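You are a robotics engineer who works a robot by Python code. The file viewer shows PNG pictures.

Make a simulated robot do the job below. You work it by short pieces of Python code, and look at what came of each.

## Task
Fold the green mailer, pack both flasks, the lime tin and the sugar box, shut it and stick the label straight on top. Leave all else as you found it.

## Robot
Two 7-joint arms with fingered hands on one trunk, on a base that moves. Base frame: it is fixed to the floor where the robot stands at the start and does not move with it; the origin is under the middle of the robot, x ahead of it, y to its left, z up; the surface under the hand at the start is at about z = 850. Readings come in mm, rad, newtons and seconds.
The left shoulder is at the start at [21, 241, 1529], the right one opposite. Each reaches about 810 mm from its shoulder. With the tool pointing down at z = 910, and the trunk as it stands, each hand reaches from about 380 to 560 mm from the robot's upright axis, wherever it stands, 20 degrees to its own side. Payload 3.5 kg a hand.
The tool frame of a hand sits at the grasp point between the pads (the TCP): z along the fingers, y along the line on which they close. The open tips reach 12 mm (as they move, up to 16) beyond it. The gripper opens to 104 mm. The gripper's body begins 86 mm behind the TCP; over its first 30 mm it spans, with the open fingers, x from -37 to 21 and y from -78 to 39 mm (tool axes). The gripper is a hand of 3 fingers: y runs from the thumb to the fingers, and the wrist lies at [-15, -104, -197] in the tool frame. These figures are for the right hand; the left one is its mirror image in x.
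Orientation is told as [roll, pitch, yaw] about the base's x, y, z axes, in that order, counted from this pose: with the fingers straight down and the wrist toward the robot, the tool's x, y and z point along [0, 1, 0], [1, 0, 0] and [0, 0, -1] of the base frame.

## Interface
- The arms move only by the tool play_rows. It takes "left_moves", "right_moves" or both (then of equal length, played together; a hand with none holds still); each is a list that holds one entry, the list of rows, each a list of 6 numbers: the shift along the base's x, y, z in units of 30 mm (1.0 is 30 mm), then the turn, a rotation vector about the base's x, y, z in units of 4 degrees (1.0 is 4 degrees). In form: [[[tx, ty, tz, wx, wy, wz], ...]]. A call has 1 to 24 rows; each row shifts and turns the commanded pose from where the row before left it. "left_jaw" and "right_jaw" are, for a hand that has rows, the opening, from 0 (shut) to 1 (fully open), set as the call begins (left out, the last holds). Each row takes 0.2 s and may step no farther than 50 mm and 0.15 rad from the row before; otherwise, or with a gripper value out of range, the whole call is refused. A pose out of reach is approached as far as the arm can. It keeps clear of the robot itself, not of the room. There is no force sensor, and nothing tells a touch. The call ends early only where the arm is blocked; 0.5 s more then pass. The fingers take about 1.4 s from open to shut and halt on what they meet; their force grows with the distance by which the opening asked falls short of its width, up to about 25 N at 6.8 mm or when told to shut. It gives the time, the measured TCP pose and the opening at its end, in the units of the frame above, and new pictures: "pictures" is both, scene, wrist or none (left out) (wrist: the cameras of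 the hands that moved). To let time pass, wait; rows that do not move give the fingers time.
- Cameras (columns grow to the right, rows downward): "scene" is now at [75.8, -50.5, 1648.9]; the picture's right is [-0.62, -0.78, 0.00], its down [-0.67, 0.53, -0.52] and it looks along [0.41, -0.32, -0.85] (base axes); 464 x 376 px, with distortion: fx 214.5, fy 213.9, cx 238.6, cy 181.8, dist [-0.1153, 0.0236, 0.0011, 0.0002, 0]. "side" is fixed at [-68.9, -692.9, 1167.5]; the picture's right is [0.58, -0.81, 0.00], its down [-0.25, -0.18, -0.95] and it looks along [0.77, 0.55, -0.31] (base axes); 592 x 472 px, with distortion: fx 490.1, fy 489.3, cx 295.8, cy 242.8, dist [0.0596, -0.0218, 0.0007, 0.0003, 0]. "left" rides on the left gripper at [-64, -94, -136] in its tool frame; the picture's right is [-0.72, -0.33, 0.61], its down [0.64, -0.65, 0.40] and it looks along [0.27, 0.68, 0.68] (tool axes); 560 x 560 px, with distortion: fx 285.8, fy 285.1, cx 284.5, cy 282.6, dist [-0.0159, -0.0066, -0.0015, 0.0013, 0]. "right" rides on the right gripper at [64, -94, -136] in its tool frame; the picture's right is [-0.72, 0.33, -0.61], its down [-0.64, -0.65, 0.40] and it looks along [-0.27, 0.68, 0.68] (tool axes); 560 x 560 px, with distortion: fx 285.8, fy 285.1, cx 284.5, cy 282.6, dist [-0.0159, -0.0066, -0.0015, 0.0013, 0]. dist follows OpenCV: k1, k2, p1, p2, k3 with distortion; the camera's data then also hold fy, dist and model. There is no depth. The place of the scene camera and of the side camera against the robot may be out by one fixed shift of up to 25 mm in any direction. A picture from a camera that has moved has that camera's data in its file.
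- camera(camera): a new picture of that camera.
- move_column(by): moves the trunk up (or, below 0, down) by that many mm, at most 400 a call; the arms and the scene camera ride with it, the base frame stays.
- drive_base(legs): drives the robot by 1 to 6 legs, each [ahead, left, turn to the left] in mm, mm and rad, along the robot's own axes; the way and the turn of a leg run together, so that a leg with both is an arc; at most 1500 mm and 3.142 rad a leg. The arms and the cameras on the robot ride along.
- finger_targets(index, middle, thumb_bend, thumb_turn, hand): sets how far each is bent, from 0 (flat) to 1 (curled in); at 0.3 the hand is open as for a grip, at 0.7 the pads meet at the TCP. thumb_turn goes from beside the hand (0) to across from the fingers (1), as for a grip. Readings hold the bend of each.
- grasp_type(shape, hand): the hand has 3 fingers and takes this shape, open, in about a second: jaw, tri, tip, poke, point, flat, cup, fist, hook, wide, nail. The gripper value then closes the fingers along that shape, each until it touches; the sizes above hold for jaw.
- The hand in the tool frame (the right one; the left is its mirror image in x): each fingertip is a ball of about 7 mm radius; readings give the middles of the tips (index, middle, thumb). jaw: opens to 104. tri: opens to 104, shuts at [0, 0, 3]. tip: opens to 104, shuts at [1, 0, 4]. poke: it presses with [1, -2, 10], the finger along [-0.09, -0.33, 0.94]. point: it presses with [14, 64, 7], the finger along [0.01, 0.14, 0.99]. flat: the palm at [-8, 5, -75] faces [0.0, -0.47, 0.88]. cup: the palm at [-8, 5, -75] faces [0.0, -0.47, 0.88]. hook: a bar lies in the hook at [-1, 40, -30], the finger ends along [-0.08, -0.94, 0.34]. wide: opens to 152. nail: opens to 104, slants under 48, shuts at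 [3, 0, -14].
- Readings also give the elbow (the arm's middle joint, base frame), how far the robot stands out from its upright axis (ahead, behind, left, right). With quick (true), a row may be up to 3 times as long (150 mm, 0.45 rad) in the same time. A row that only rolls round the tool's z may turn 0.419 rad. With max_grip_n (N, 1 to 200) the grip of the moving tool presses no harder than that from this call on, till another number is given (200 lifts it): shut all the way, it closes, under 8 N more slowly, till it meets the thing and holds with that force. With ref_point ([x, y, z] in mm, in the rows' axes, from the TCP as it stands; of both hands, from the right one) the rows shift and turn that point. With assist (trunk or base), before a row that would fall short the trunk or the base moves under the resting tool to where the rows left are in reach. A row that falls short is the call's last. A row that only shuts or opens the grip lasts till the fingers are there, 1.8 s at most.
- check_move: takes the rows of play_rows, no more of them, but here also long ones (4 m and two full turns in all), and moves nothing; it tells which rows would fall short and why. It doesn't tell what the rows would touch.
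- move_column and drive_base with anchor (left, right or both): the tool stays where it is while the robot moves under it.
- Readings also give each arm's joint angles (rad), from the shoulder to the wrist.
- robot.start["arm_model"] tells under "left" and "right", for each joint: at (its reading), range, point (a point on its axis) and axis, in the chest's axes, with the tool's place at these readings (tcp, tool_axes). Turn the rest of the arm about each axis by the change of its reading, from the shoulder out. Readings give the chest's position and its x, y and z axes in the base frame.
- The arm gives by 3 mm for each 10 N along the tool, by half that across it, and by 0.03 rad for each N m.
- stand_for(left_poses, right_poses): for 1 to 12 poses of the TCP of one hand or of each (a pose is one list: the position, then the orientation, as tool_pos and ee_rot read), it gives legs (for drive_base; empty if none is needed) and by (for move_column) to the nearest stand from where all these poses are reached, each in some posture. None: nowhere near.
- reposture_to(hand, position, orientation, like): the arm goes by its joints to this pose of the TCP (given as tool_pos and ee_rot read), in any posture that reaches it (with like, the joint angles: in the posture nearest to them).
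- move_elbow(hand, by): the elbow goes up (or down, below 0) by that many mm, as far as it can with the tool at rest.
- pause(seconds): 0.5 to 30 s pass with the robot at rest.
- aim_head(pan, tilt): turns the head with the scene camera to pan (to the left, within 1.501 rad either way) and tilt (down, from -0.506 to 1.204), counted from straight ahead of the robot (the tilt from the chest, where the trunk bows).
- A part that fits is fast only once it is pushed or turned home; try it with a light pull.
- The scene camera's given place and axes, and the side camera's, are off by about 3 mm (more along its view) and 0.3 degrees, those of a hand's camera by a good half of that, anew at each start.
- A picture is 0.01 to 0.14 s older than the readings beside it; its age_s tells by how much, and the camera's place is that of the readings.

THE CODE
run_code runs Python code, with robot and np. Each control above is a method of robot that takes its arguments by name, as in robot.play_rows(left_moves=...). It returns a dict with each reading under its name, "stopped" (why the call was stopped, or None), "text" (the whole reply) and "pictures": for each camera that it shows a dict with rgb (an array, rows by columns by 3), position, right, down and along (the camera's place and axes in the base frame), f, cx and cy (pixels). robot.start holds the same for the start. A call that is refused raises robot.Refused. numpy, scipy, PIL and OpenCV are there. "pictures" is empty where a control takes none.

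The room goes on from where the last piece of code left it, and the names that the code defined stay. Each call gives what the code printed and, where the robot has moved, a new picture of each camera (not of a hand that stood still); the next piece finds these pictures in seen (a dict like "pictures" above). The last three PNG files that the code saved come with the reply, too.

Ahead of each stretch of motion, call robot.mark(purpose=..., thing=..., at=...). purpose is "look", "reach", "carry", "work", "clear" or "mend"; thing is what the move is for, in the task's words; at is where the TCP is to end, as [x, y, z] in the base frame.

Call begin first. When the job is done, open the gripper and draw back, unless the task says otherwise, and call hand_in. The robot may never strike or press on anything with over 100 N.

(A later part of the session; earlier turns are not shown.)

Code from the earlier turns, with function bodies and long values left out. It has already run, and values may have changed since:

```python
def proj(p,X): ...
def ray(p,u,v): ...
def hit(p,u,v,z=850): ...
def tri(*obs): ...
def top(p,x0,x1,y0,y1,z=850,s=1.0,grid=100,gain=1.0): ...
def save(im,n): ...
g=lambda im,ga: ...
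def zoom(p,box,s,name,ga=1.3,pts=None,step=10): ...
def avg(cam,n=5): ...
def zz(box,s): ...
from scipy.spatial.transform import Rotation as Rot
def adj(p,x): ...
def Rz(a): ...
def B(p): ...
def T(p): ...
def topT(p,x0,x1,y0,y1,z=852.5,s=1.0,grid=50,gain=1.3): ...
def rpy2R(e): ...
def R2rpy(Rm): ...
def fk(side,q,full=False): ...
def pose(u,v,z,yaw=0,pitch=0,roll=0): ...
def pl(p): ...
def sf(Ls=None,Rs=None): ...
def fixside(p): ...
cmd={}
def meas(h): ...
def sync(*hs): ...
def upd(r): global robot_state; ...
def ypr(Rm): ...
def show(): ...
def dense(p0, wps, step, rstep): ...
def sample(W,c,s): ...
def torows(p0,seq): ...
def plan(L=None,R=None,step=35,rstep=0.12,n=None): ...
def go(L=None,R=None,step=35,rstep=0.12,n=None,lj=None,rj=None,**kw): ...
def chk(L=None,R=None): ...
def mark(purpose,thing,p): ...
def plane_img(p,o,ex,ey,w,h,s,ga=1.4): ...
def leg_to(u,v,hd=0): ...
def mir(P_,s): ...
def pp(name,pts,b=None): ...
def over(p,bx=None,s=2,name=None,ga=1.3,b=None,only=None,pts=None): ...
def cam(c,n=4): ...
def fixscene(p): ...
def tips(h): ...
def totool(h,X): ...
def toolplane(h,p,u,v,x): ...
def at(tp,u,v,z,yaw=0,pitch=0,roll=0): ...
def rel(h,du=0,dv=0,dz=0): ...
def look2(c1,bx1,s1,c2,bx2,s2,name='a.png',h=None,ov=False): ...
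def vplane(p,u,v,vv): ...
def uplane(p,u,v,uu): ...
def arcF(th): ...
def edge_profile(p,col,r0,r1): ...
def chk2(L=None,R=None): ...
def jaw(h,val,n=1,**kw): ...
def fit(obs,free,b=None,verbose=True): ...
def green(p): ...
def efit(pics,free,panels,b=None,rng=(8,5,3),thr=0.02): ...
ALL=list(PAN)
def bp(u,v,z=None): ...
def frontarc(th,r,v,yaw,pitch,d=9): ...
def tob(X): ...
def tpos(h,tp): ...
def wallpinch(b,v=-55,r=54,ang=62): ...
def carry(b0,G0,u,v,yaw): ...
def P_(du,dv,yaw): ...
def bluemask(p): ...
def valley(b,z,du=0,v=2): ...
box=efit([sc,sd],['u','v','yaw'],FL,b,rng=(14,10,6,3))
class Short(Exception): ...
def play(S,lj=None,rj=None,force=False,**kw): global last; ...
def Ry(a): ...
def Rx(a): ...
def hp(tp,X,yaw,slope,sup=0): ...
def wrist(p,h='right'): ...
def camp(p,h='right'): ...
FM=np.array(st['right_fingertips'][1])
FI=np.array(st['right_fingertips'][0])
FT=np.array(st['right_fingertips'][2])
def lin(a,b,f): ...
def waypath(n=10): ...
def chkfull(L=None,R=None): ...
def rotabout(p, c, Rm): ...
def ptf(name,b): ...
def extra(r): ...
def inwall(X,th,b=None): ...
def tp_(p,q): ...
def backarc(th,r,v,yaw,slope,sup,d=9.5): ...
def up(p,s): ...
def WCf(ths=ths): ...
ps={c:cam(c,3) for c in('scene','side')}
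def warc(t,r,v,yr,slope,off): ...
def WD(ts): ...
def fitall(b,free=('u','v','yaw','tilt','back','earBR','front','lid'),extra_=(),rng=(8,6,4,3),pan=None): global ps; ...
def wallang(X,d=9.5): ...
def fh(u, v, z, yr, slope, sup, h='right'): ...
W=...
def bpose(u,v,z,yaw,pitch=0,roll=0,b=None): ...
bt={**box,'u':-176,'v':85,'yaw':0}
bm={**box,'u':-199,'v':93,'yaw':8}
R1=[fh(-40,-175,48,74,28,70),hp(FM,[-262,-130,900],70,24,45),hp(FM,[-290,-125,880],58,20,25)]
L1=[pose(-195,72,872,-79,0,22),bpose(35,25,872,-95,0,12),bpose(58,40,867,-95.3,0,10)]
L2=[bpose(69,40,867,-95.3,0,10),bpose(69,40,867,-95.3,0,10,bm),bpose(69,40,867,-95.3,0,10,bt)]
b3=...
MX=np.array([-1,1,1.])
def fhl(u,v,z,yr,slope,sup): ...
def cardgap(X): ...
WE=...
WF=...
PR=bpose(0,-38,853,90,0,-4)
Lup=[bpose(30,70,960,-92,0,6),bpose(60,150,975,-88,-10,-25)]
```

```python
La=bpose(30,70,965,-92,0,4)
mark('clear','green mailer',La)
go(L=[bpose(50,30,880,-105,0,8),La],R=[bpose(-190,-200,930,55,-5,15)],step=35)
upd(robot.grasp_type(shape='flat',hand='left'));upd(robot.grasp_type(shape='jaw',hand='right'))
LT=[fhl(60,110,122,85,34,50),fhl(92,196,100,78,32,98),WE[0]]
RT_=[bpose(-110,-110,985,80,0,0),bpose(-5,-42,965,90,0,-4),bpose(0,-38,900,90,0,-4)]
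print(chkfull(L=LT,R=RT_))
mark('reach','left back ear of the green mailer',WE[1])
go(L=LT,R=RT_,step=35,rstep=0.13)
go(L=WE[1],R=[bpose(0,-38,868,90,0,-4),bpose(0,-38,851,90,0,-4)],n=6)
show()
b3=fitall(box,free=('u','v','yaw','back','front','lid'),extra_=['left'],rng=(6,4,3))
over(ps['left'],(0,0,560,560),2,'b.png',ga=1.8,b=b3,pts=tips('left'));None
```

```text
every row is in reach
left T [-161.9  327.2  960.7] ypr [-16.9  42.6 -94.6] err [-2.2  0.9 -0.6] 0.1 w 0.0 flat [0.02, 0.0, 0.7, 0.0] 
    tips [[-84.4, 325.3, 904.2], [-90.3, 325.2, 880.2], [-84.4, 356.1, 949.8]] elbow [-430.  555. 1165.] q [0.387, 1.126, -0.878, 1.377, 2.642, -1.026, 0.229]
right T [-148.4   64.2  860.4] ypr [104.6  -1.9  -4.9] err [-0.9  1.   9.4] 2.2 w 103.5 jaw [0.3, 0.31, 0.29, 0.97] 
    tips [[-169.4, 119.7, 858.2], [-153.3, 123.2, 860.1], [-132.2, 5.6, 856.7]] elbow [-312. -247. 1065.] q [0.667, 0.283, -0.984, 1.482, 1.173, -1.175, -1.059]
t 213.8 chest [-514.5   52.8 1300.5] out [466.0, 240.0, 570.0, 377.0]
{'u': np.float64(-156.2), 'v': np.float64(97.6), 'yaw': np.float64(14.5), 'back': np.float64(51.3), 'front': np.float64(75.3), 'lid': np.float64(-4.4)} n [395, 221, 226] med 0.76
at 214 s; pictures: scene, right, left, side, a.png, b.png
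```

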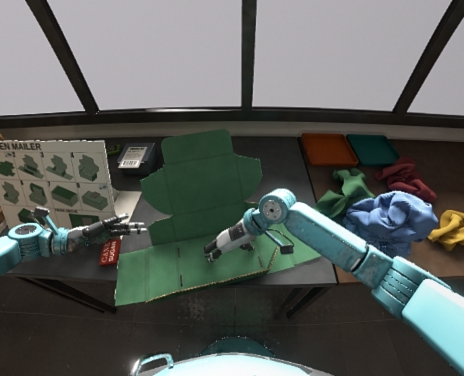

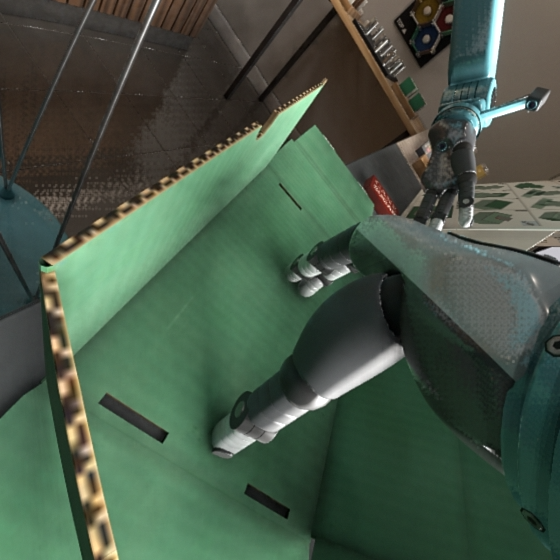

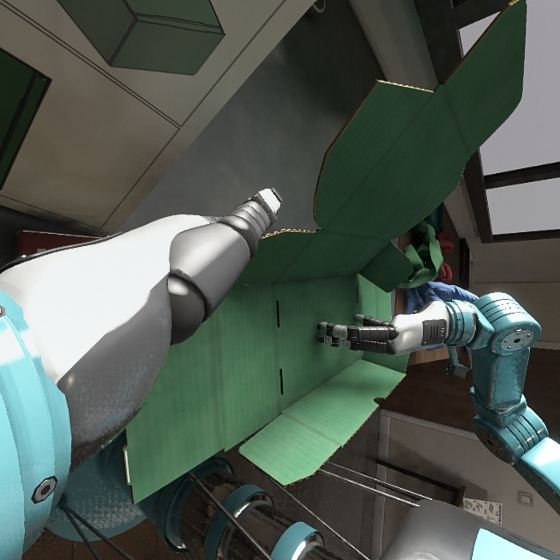

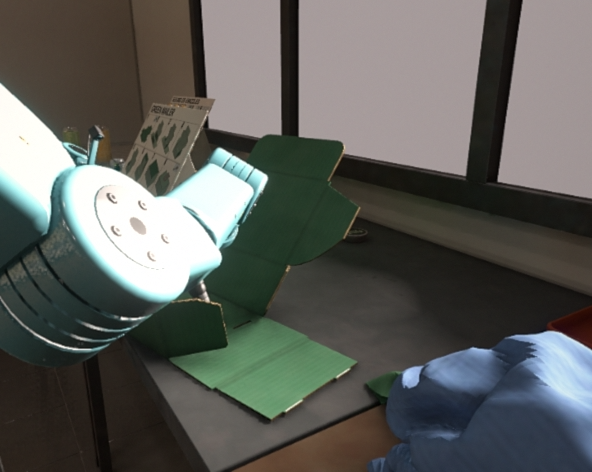

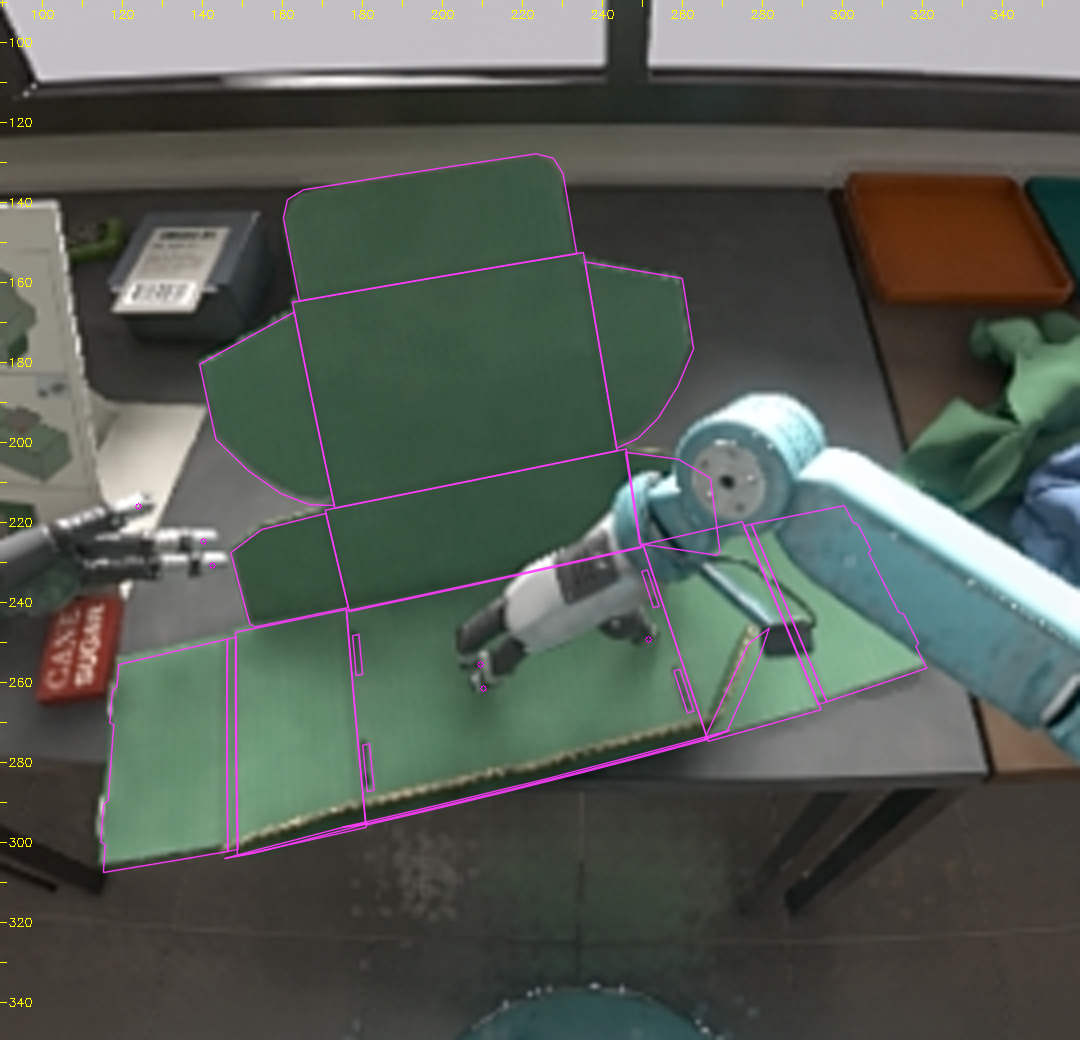

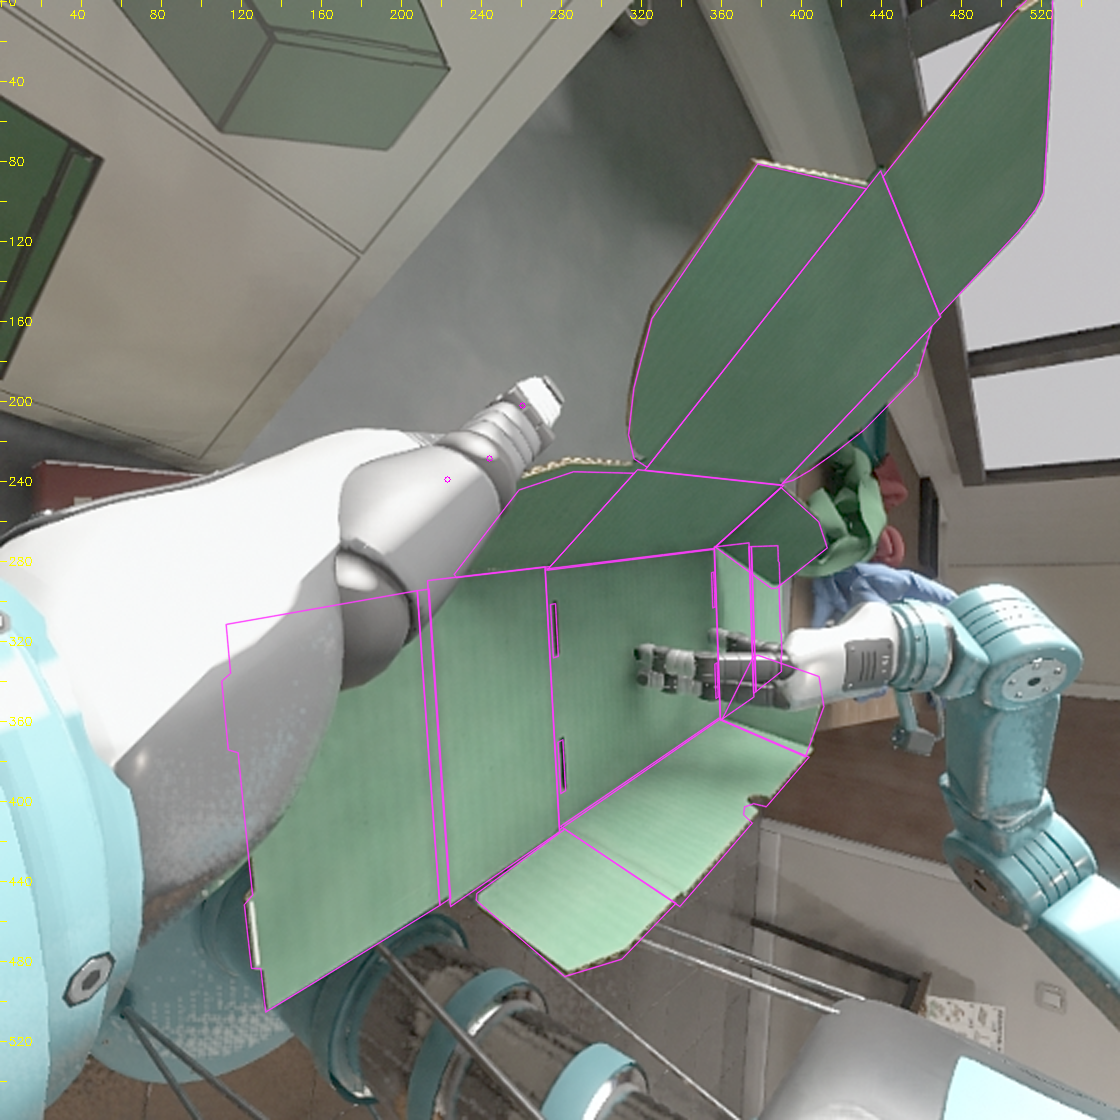

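```python
box.update(u=b3['u'],v=b3['v'],yaw=b3['yaw'],back=48,lid=-1,front=76)
WE2=[fhl(137,200,19,77,29,124),fhl(136,168,18,77,28,125),fhl(110,165,31,78,28,116),fhl(80,162,45,80,28,102),fhl(57,152,48,80,28,96),fhl(47,130,47,82,28,95),fhl(42,108,46,85,28,95),fhl(42,88,46,90,28,95)]
mark('work','left back ear of the green mailer',WE2[-1])
go(L=WE2,step=15,rstep=0.09)
show()
b3=fitall({**box,'back':78,'earBL':115},free=('u','v','yaw','back','front','lid','earBL'),extra_=['left','right'],rng=(12,8,5,3))
over(ps['right'],(0,0,560,560),2,'b.png',ga=1.8,b=b3,pts=tips('left'));None
```

```text
left T [-227.7  227.4  948.9] ypr [-33.4  24.8 -75.2] err [-0.   0.9  1.8] 0.4 w 0.0 flat [0.0, 0.01, 0.7, 0.0] 
    tips [[-138.1, 192.4, 923.9], [-138.6, 193.8, 900.1], [-148.2, 217.1, 972.0]] elbow [-423.  537. 1133.] q [0.365, 1.002, -0.812, 1.653, 2.194, -1.021, 0.08]
right T [-147.7   66.5  862.4] ypr [104.3  -1.1  -5. ] err [-0.2  3.4 11.4] 1.5 w 95.0 jaw [0.31, 0.29, 0.38, 0.97] 
    tips [[-167.3, 118.7, 859.5], [-151.4, 127.7, 861.1], [-131.8, 7.8, 859.6]] elbow [-307. -244. 1065.] q [0.67, 0.279, -0.991, 1.485, 1.157, -1.176, -1.042]
t 217.1 chest [-514.3   53.3 1300.2] out [465.0, 240.0, 557.0, 375.0]
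{'u': np.float64(-156.0), 'v': np.float64(98.2), 'yaw': np.float64(14.3), 'back': np.float64(60.6), 'front': np.float64(81.1), 'lid': np.float64(-10.9), 'earBL': np.float64(118.1)} n [393, 201, 163, 110] med 0.88
at 217 s; pictures: scene, right, left, side, a.png, b.png
```

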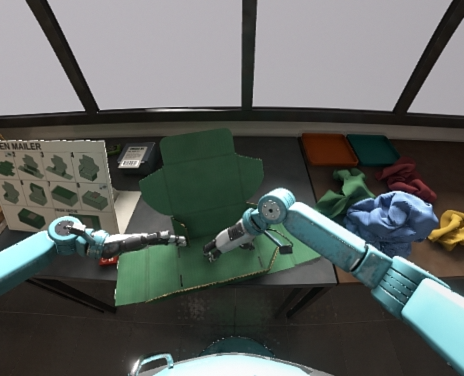

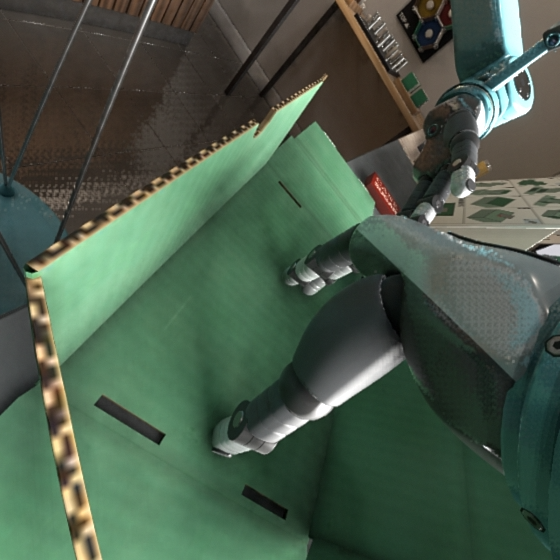

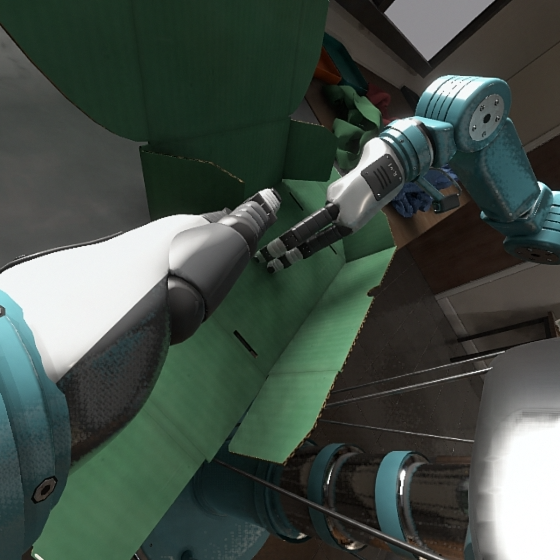

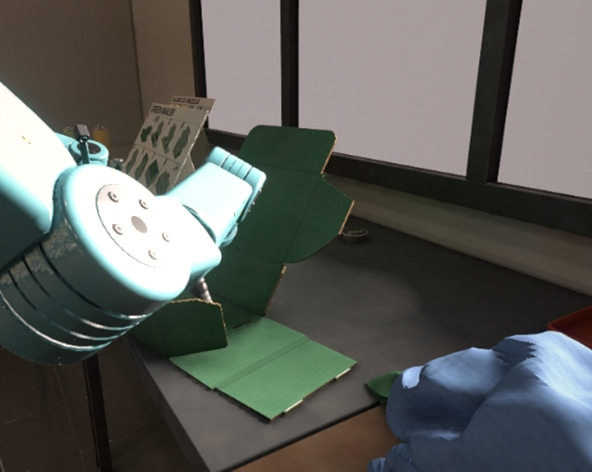

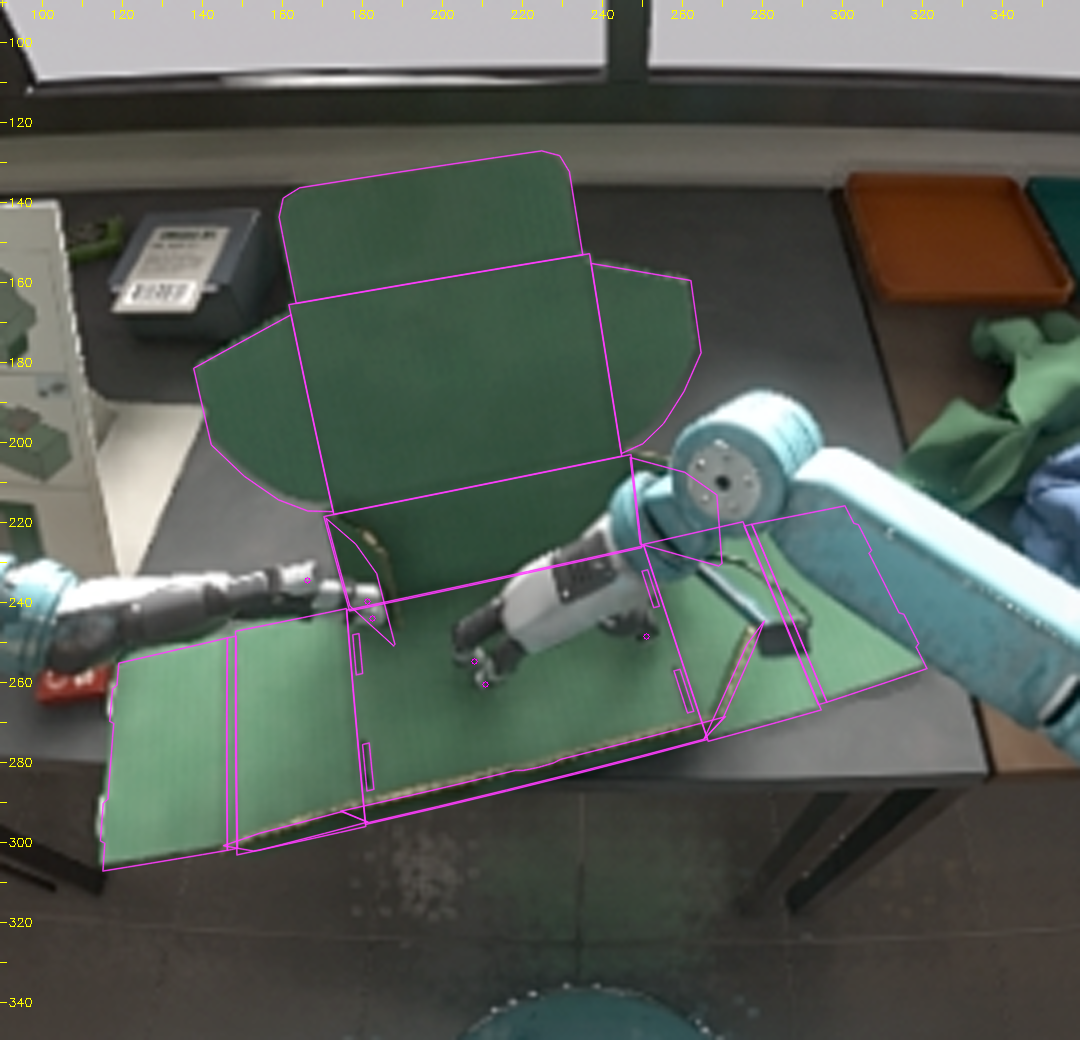

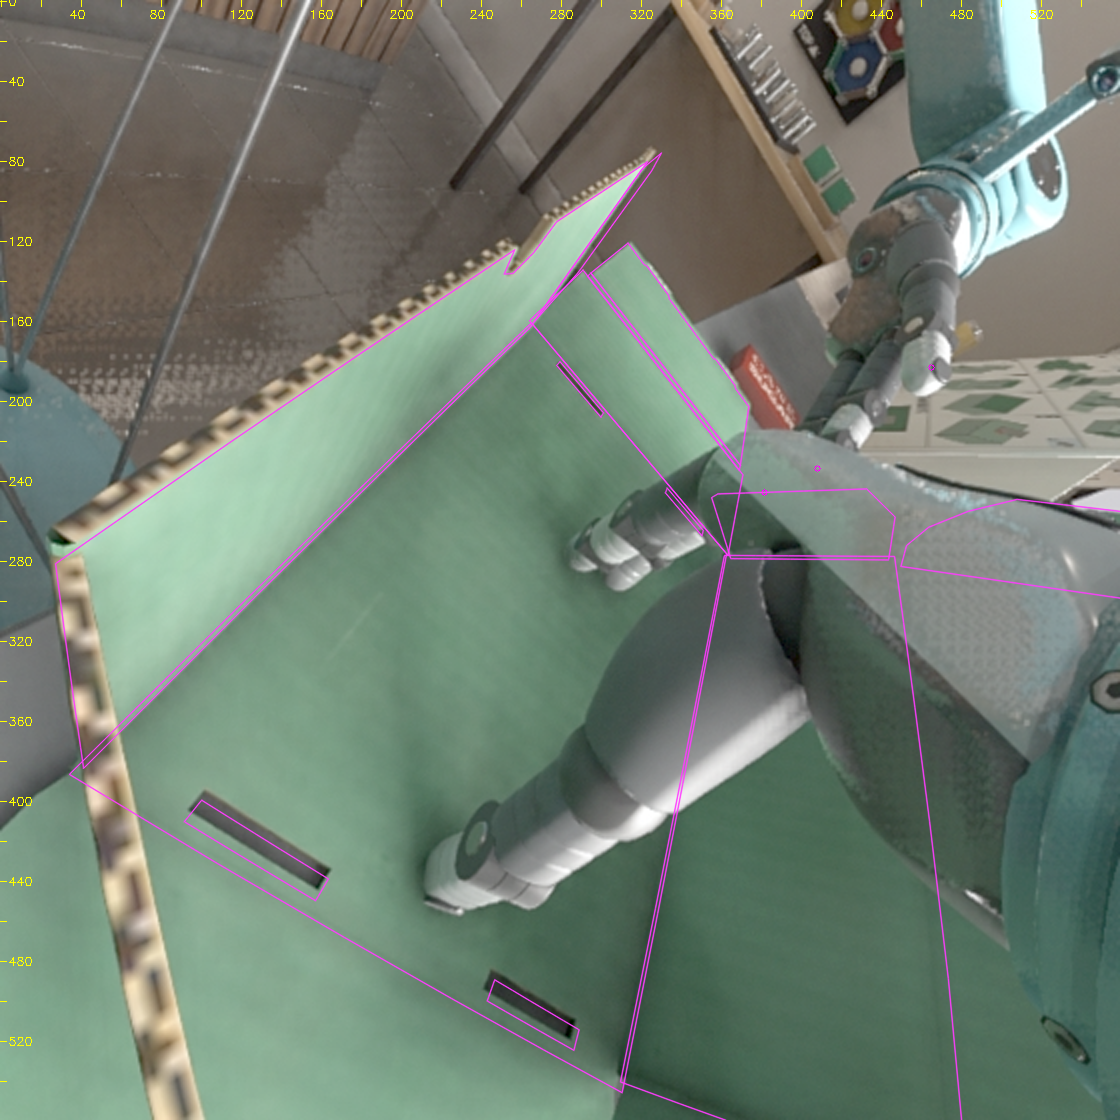

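```python
box.update(u=b3['u'],v=b3['v'],yaw=b3['yaw'],front=80)
WF=[fhl(42,160,50,84,28,92),fhl(10,200,48,78,28,80),fhl(-70,203,38,74,28,64),fhl(-102,192,31,72,28,58),fhl(-99,168,29,72,28,56),fhl(-74,166,29,72,28,60),fhl(-48,156,32,76,28,68),fhl(-38,136,34,80,28,78),fhl(-35,110,36,85,28,86),fhl(-36,88,36,90,28,90)]
mark('work','left front ear of the green mailer',WF[-1])
go(L=WF[:4],step=32)
go(L=WF[4:],step=15)
show()
b3=fitall({**box,'back':50,'earBL':60,'earFL':115,'front':85},free=('u','v','yaw','back','front','lid','earBL','earFL'),extra_=['left','right'],rng=(12,8,5,3))
over(ps['left'],(0,0,560,560),2,'b.png',ga=1.8,b=b3,pts=tips('left'));None
```

```text
left T [-303.1  210.9  930. ] ypr [-34.5  21.9 -71.7] err [ 1.7  0.2 -0.9] 0.3 w 96.0 flat [0.01, 0.0, 0.7, 0.0] 
    tips [[-212.6, 173.6, 911.9], [-210.4, 174.7, 886.8], [-226.0, 196.8, 958.6]] elbow [-461.  552. 1144.] q [0.127, 1.105, -0.773, 1.894, 2.136, -0.841, -0.016]
right T [-144.3   66.3  861.4] ypr [104.7  -0.7  -5.4] err [ 3.1  3.1 10.4] 1.6 w 90.7 jaw [0.31, 0.29, 0.38, 0.98] 
    tips [[-164.4, 120.7, 858.1], [-149.4, 127.7, 860.6], [-129.9, 12.1, 858.8]] elbow [-307. -243. 1064.] q [0.681, 0.279, -0.991, 1.492, 1.152, -1.187, -1.038]
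t 223.2 chest [-512.1   53.  1296.5] out [467.0, 240.0, 576.0, 375.0]
{'u': np.float64(-151.3), 'v': np.float64(93.8), 'yaw': np.float64(16.5), 'back': np.float64(51.7), 'front': np.float64(76.0), 'lid': np.float64(-2.4), 'earBL': np.float64(57.1), 'earFL': np.float64(104.3)} n [374, 222, 165, 67] med 0.82
at 224 s; pictures: scene, right, left, side, a.png, b.png
```

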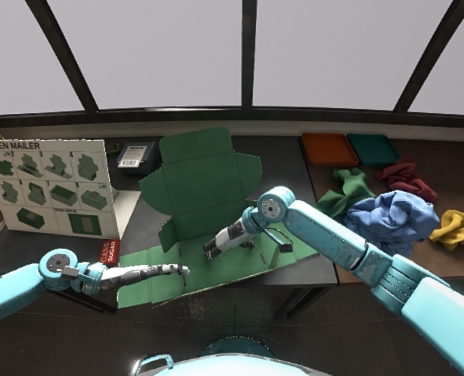

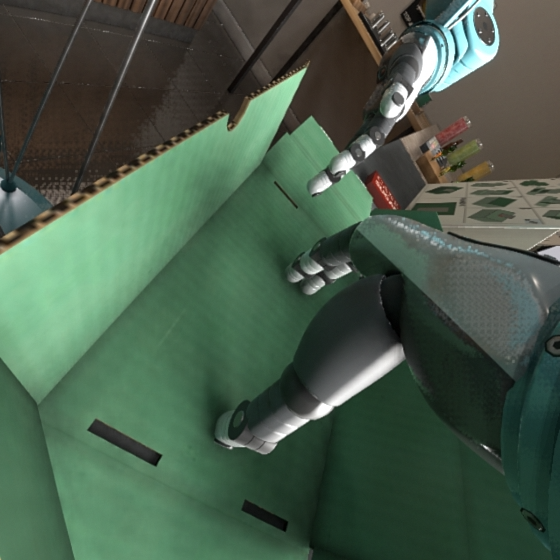

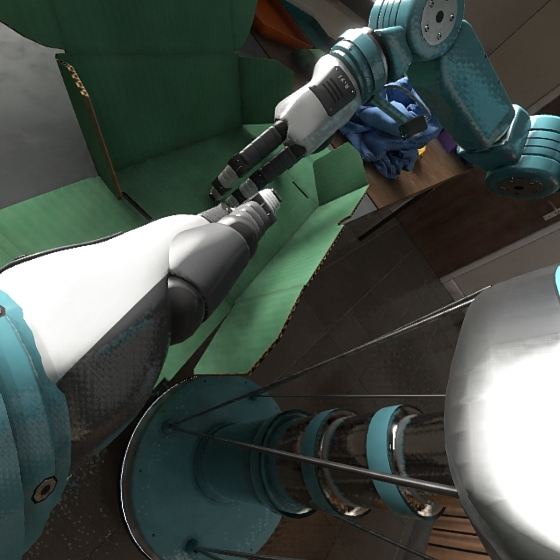

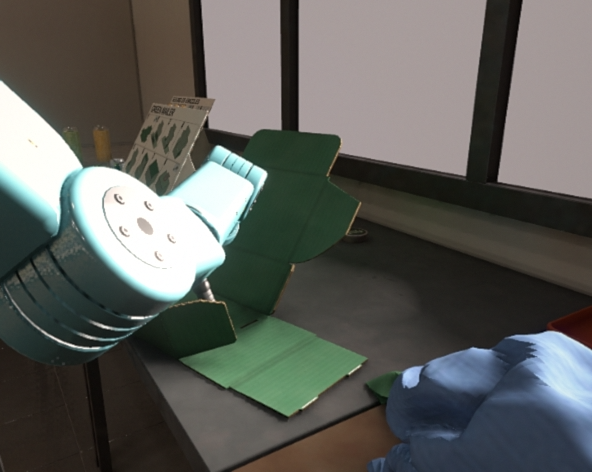

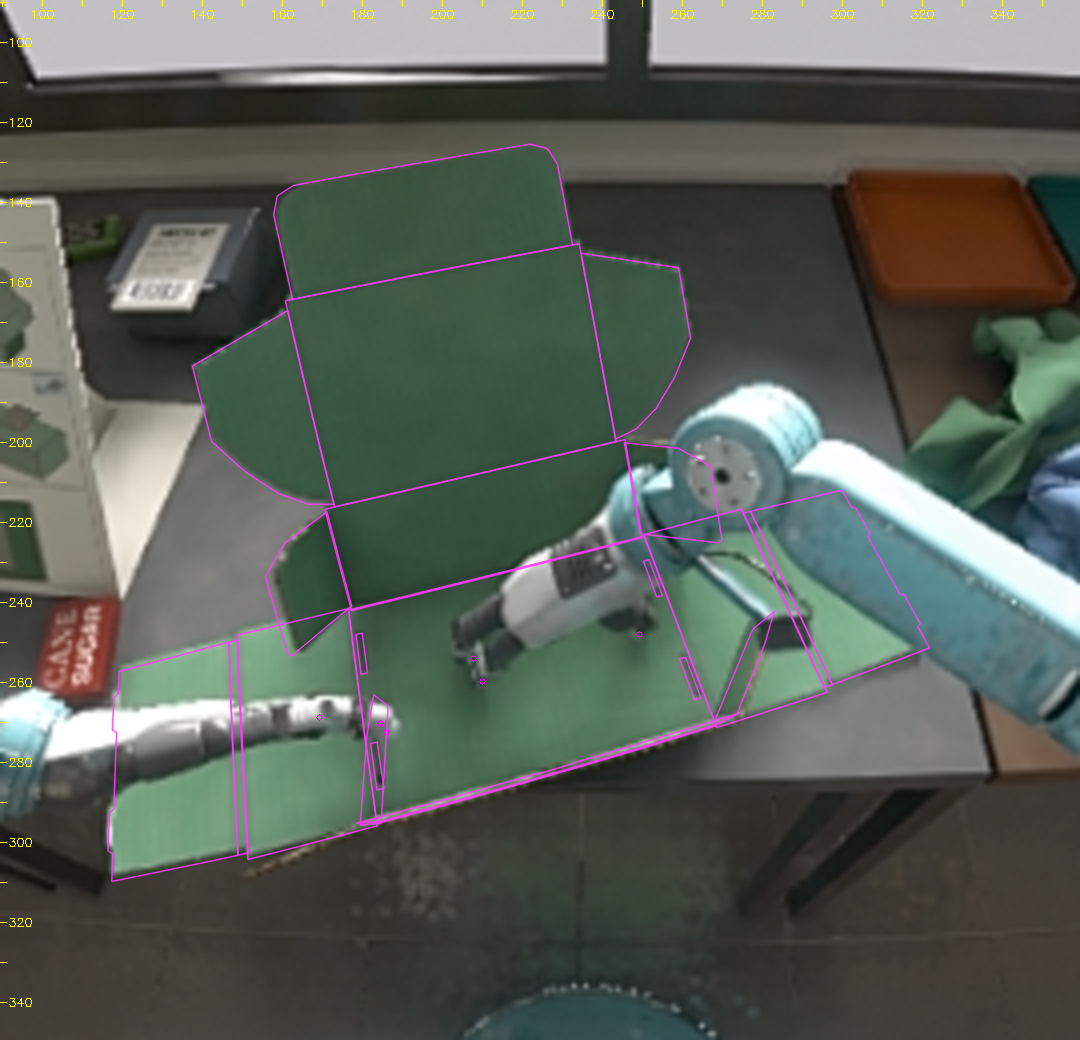

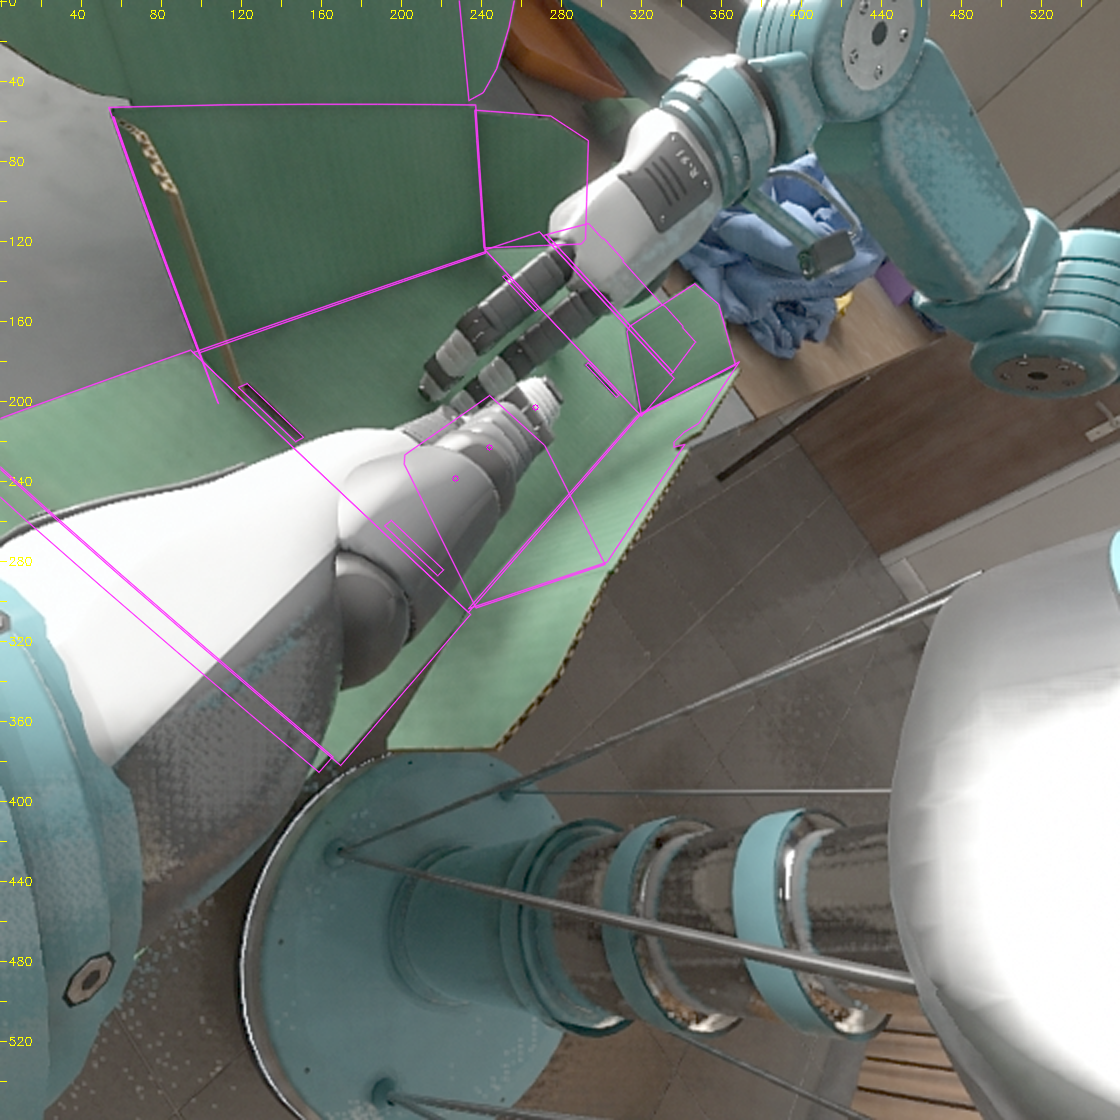

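```python
b3=efit(list(ps.values()),['u','v','yaw','back','front','lid','earBL','earFL'],ALL,{**b3,'earFL':-8,'earBL':62},rng=(8,5,3))
box.update({k:b3[k] for k in('u','v','yaw','back','front','lid','earBL','earFL')})
WF=[fhl(-38,170,40,82,28,80),fhl(-50,213,38,76,28,68),fhl(-108,214,32,72,28,58),fhl(-122,198,30,72,28,56)]
mark('mend','left front ear of the green mailer',fhl(-36,88,36,90,28,90))
go(L=WF,step=28)
go(L=fhl(-116,166,29,72,28,56),step=16)
show();print(np.round([tob(t) for t in tips('left')]))
b3=fitall(box,free=('u','v','yaw','front','earFL'),extra_=['left','right'],rng=(8,5,3))
```

```text
{'u': np.float64(-151.0), 'v': np.float64(93.9), 'yaw': np.float64(16.5), 'back': np.float64(52.2), 'front': np.float64(73.6), 'lid': np.float64(-3.2), 'earBL': np.float64(64.5), 'earFL': np.float64(-6.3)} n [388, 220, 198, 101] med 1.0
left T [-415.7  244.1  883. ] ypr [-25.1   4.2 -47.2] err [-1.1 -0.3  0.4] 0.2 w 96.0 flat [0.01, 0.0, 0.7, 0.0] 
    tips [[-323.2, 212.7, 901.6], [-310.2, 219.2, 880.9], [-358.3, 225.0, 940.4]] elbow [-543.  582. 1218.] q [-0.761, 1.306, -0.417, 2.18, 2.466, -0.201, -1.063]
right T [-144.2   66.6  862.1] ypr [104.4  -1.1  -5.4] err [ 3.3  3.5 11.1] 1.8 w 91.0 jaw [0.31, 0.3, 0.38, 0.98] 
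    tips [[-164.3, 121.5, 861.1], [-148.2, 127.7, 861.8], [-129.7, 10.3, 859.3]] elbow [-309. -248. 1063.] q [0.675, 0.276, -0.991, 1.484, 1.154, -1.178, -1.042]
t 226.9 chest [-513.    52.4 1299.8] out [466.0, 240.0, 602.0, 374.0]
[[-131.  163.  902.]
 [-117.  165.  881.]
 [-161.  185.  940.]]
{'u': np.float64(-151.2), 'v': np.float64(92.9), 'yaw': np.float64(16.5), 'front': np.float64(72.9), 'earFL': np.float64(-6.5)} n [389, 221, 276, 102] med 0.99
at 227 s; pictures: scene, left, side, a.png
```

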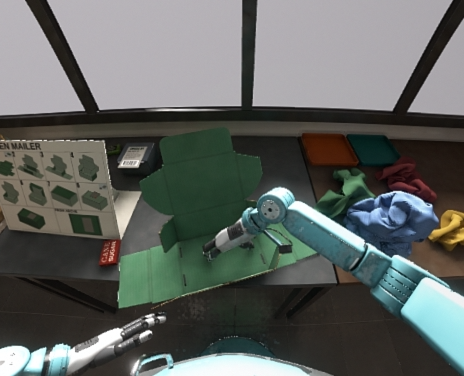

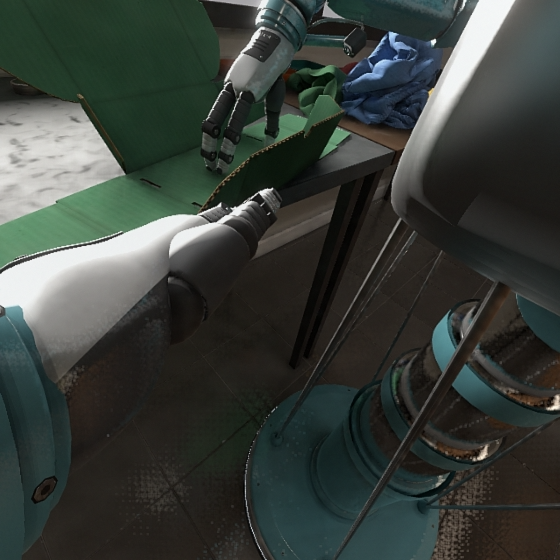

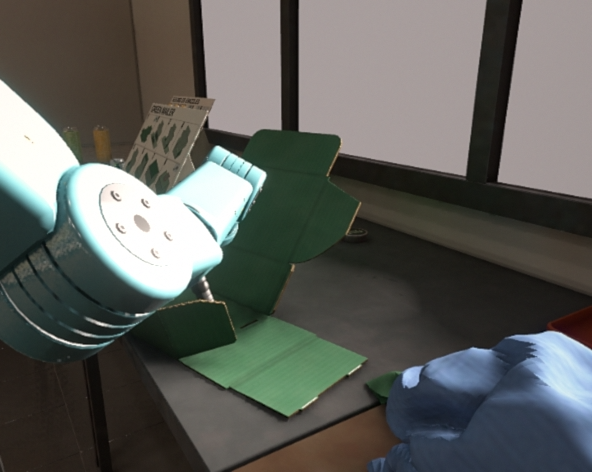

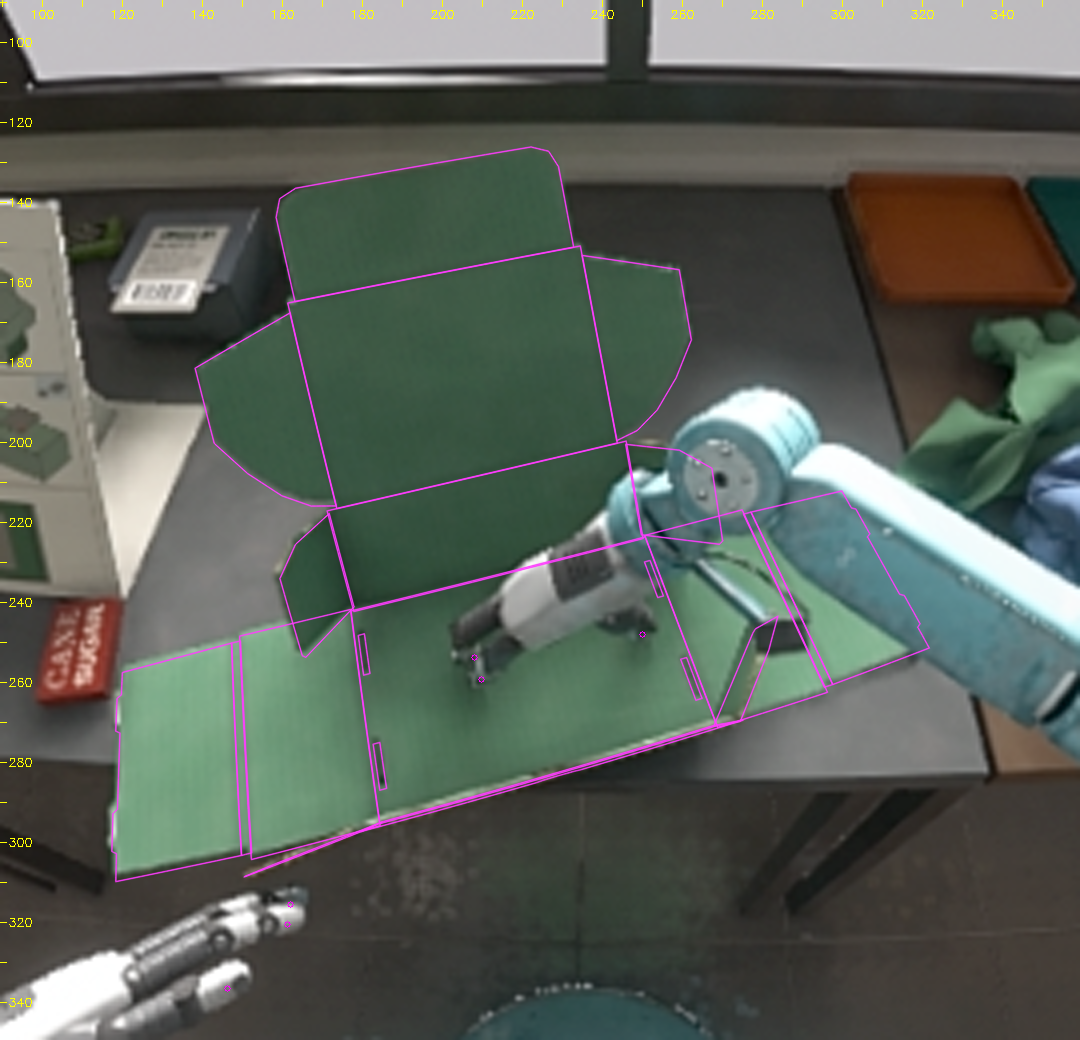

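```python
box.update({k:b3[k] for k in('u','v','yaw','front')})
WF=[fhl(-74,163,29,72,28,60),fhl(-48,155,32,76,28,68),fhl(-38,136,34,80,28,78),fhl(-35,110,36,85,28,86),fhl(-36,88,36,90,28,90)]
mark('work','left front ear of the green mailer',WF[-1])
go(L=WF,step=14)
show();print(np.round([tob(t) for t in tips('left')]))
b3=fitall({**box,'earFL':115,'front':85},free=('u','v','yaw','front','earFL'),extra_=['left','right'],rng=(10,8,5,3))
```

```text
left T [-305.  200.  929.] ypr [-32.2  21.9 -71.9] err [-0.9  0.4 -1.9] 0.2 w 0.1 flat [0.0, 0.0, 0.7, 0.0] 
    tips [[-211.1, 165.7, 910.8], [-211.1, 167.5, 885.6], [-227.4, 189.2, 957.4]] elbow [-457.  553. 1150.] q [0.166, 1.117, -0.867, 1.918, 2.159, -0.738, -0.017]
right T [-144.3   67.   862.1] ypr [104.4  -1.1  -5.4] err [ 3.2  3.9 11.1] 1.8 w 91.0 jaw [0.31, 0.3, 0.38, 0.98] 
    tips [[-164.5, 121.9, 861.2], [-148.2, 127.4, 860.1], [-129.6, 9.6, 860.0]] elbow [-309. -248. 1063.] q [0.674, 0.276, -0.991, 1.484, 1.154, -1.176, -1.044]
t 230.0 chest [-513.1   52.6 1299.8] out [466.0, 240.0, 576.0, 374.0]
[[-37.  87. 911.]
 [-36.  89. 886.]
 [-46. 114. 957.]]
{'u': np.float64(-150.9), 'v': np.float64(93.4), 'yaw': np.float64(16.4), 'front': np.float64(81.4), 'earFL': np.float64(130.7)} n [391, 221, 203, 113] med 0.79
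at 231 s; pictures: scene, left, side, a.png
```

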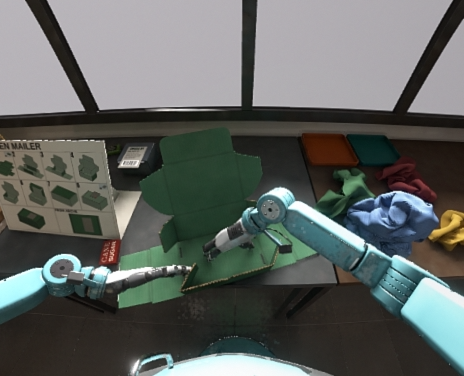

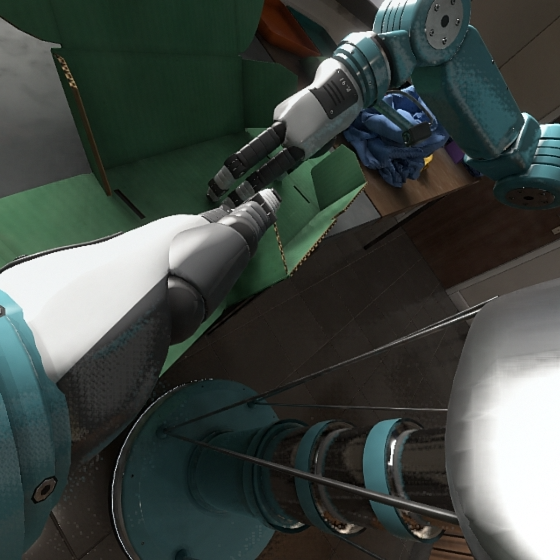

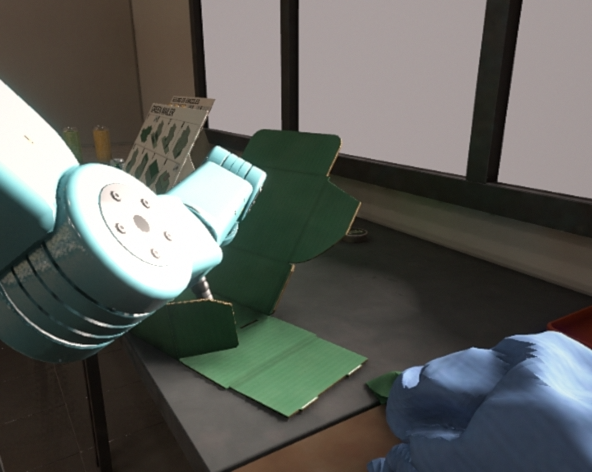

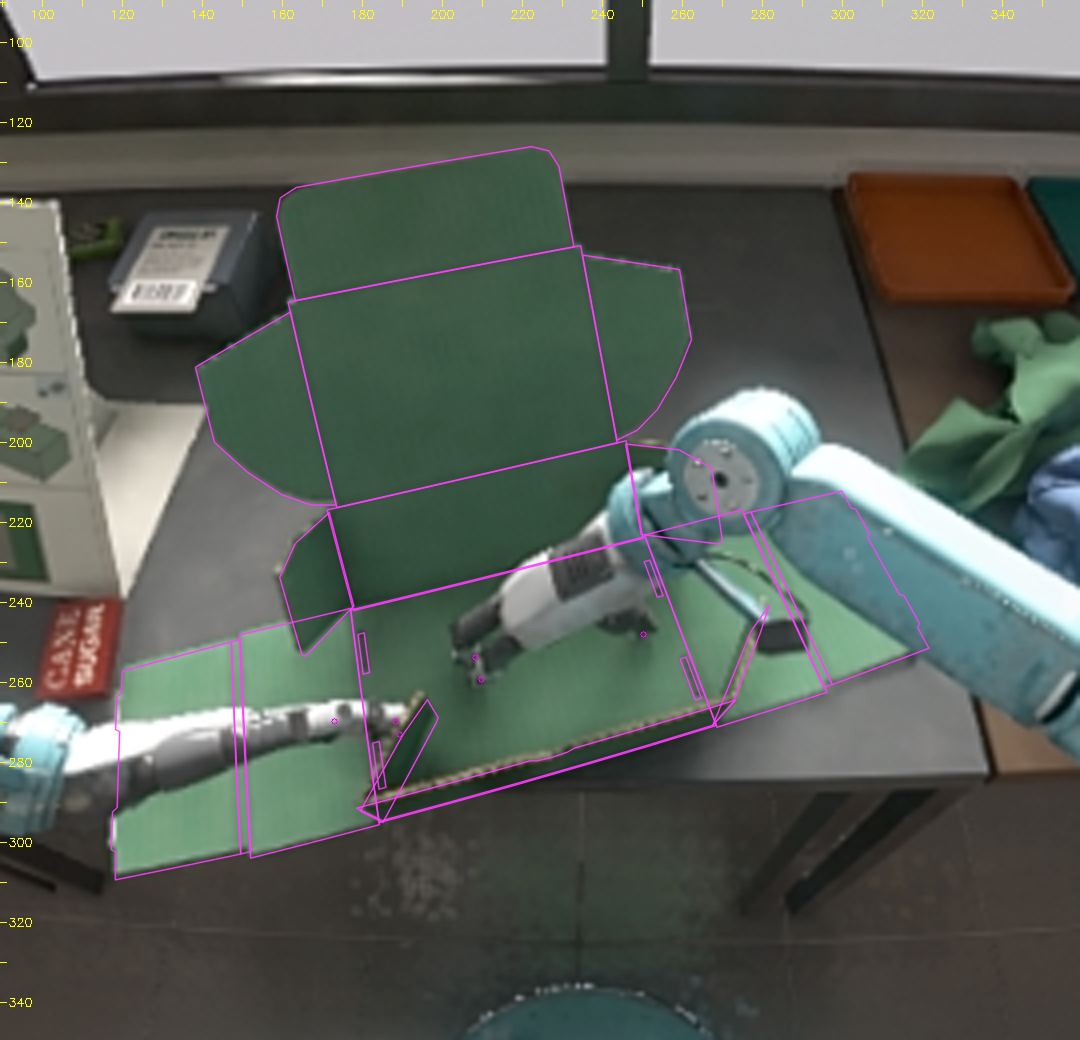

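```python
box.update({k:b3[k] for k in('u','v','yaw')},earFL=66,front=77)
def sidearc(ph,s=72,d=9.5):
    t=np.radians(ph);I=lambda ys:np.interp(ph,[0,20,40,60,80,100,125],ys)
    return fhl(I([-58,-58,-46,-26,-12,-8,-8]),114+s*np.cos(t)+d*np.sin(t),s*np.sin(t)-d*np.cos(t),I([60,60,66,75,84,87,88]),I([12,14,18,22,25,27,30]),I([12,12,15,20,25,28,30]))
WS=[fhl(-40,170,42,80,27,70),fhl(-70,212,36,72,22,45),fhl(-112,212,14,64,16,24),fhl(-112,200,-22,60,12,12),fhl(-58,186,-22,60,12,12)]
WA=[sidearc(p) for p in(0,10,20,30,40,50,60,70,80,90,100,110,120)]
print(chkfull(L=WS+WA))
for p in WS+WA[::3]: print(np.round(wrist(p,'left')),np.round(camp(p,'left')),np.round(tob(tp_(p,np.array(FI)*MX))),np.round(tob(tp_(p,np.array(FT)*MX))))
```

```text
every row is in reach
[-334.  469. 1019.] [-364.  379. 1051.] [-48. 167. 917.] [-70. 194. 959.]
[-411.  491.  996.] [-452.  400. 1003.] [-87. 210. 906.] [-123.  237.  936.]
[-488.  463.  950.] [-526.  372.  932.] [-134.  209.  876.] [-179.  235.  893.]
[-503.  441.  898.] [-534.  352.  864.] [-136.  196.  835.] [-184.  221.  843.]
[-447.  443.  898.] [-478.  354.  864.] [-82. 182. 835.] [-130.  207.  843.]
[-447.  443.  910.] [-478.  354.  876.] [-82. 182. 848.] [-130.  207.  856.]
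[-426.  446.  966.] [-464.  360.  931.] [-76. 178. 886.] [-122.  204.  898.]
[-344.  455. 1021.] [-401.  378.  993.] [-49. 159. 919.] [-88. 191. 939.]
[-274.  438. 1052.] [-343.  370. 1030.] [-31. 126. 936.] [-63. 163. 961.]
[-249.  399. 1061.] [-321.  332. 1041.] [-29.  89. 932.] [-58. 124. 961.]
at 233 s; pictures: scene, side
```

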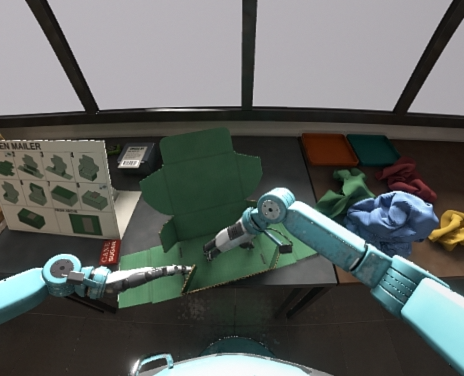

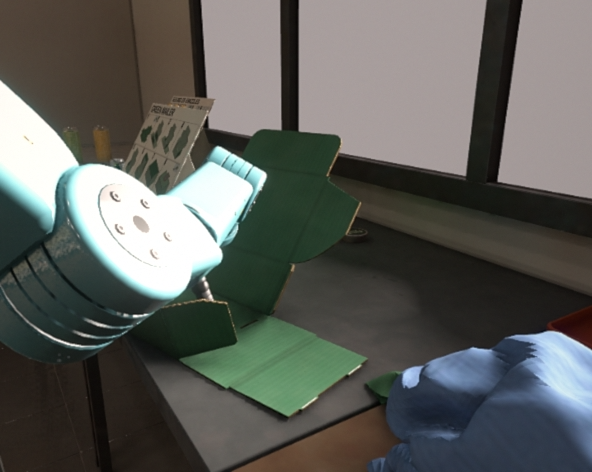

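```python
mark('reach','left side wall of the green mailer',WS[-1])
go(L=WS[:4],step=28)
go(L=WS[4],step=20)
mark('work','left side wall of the green mailer',WA[-1])
go(L=WA[:7],step=12)
show();print(np.round([tob(t) for t in tips('left')]))
b3=fitall({**box,'outL':57,'earFL':78,'earBL':66},free=('u','v','yaw','front','back','lid','earFL','earBL','outL','inL'),extra_=['left','right'],rng=(10,8,5,3))
over(ps['right'],(0,0,560,560),2,'b.png',ga=1.8,b=b3,pts=tips('left'));None
```

```text
left T [-300.9  297.2  869.3] ypr [-46.2 -13.5 -19. ] err [ 0.6 -0.2 -0.2] 0.1 w 0.0 flat [0.0, 0.0, 0.7, 0.0] 
    tips [[-240.8, 232.3, 920.5], [-219.7, 237.3, 907.3], [-289.2, 252.1, 938.4]] elbow [-513.  582. 1204.] q [-0.419, 1.293, -0.447, 2.032, 2.241, -0.332, -1.297]
right T [-146.5   67.9  862.2] ypr [104.4  -1.3  -5.3] err [ 1.   4.7 11.2] 1.9 w 91.3 jaw [0.31, 0.3, 0.38, 0.97] 
    tips [[-166.6, 122.7, 861.5], [-150.3, 128.3, 860.4], [-132.9, 10.5, 859.3]] elbow [-308. -245. 1065.] q [0.672, 0.274, -0.99, 1.482, 1.155, -1.173, -1.047]
t 239.0 chest [-512.8   53.3 1300.2] out [466.0, 240.0, 600.0, 373.0]
[[-47. 159. 921.]
 [-25. 157. 907.]
 [-88. 191. 938.]]
{'u': np.float64(-151.3), 'v': np.float64(93.2), 'yaw': np.float64(16.5), 'front': np.float64(72.6), 'back': np.float64(46.7), 'lid': np.float64(1.0), 'earFL': np.float64(84.3), 'earBL': np.float64(78.8), 'outL': np.float64(68.4), 'inL': np.float64(-8.5)} n [356, 228, 328, 91] med 1.02
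at 239 s; pictures: scene, left, side, a.png, b.png
```

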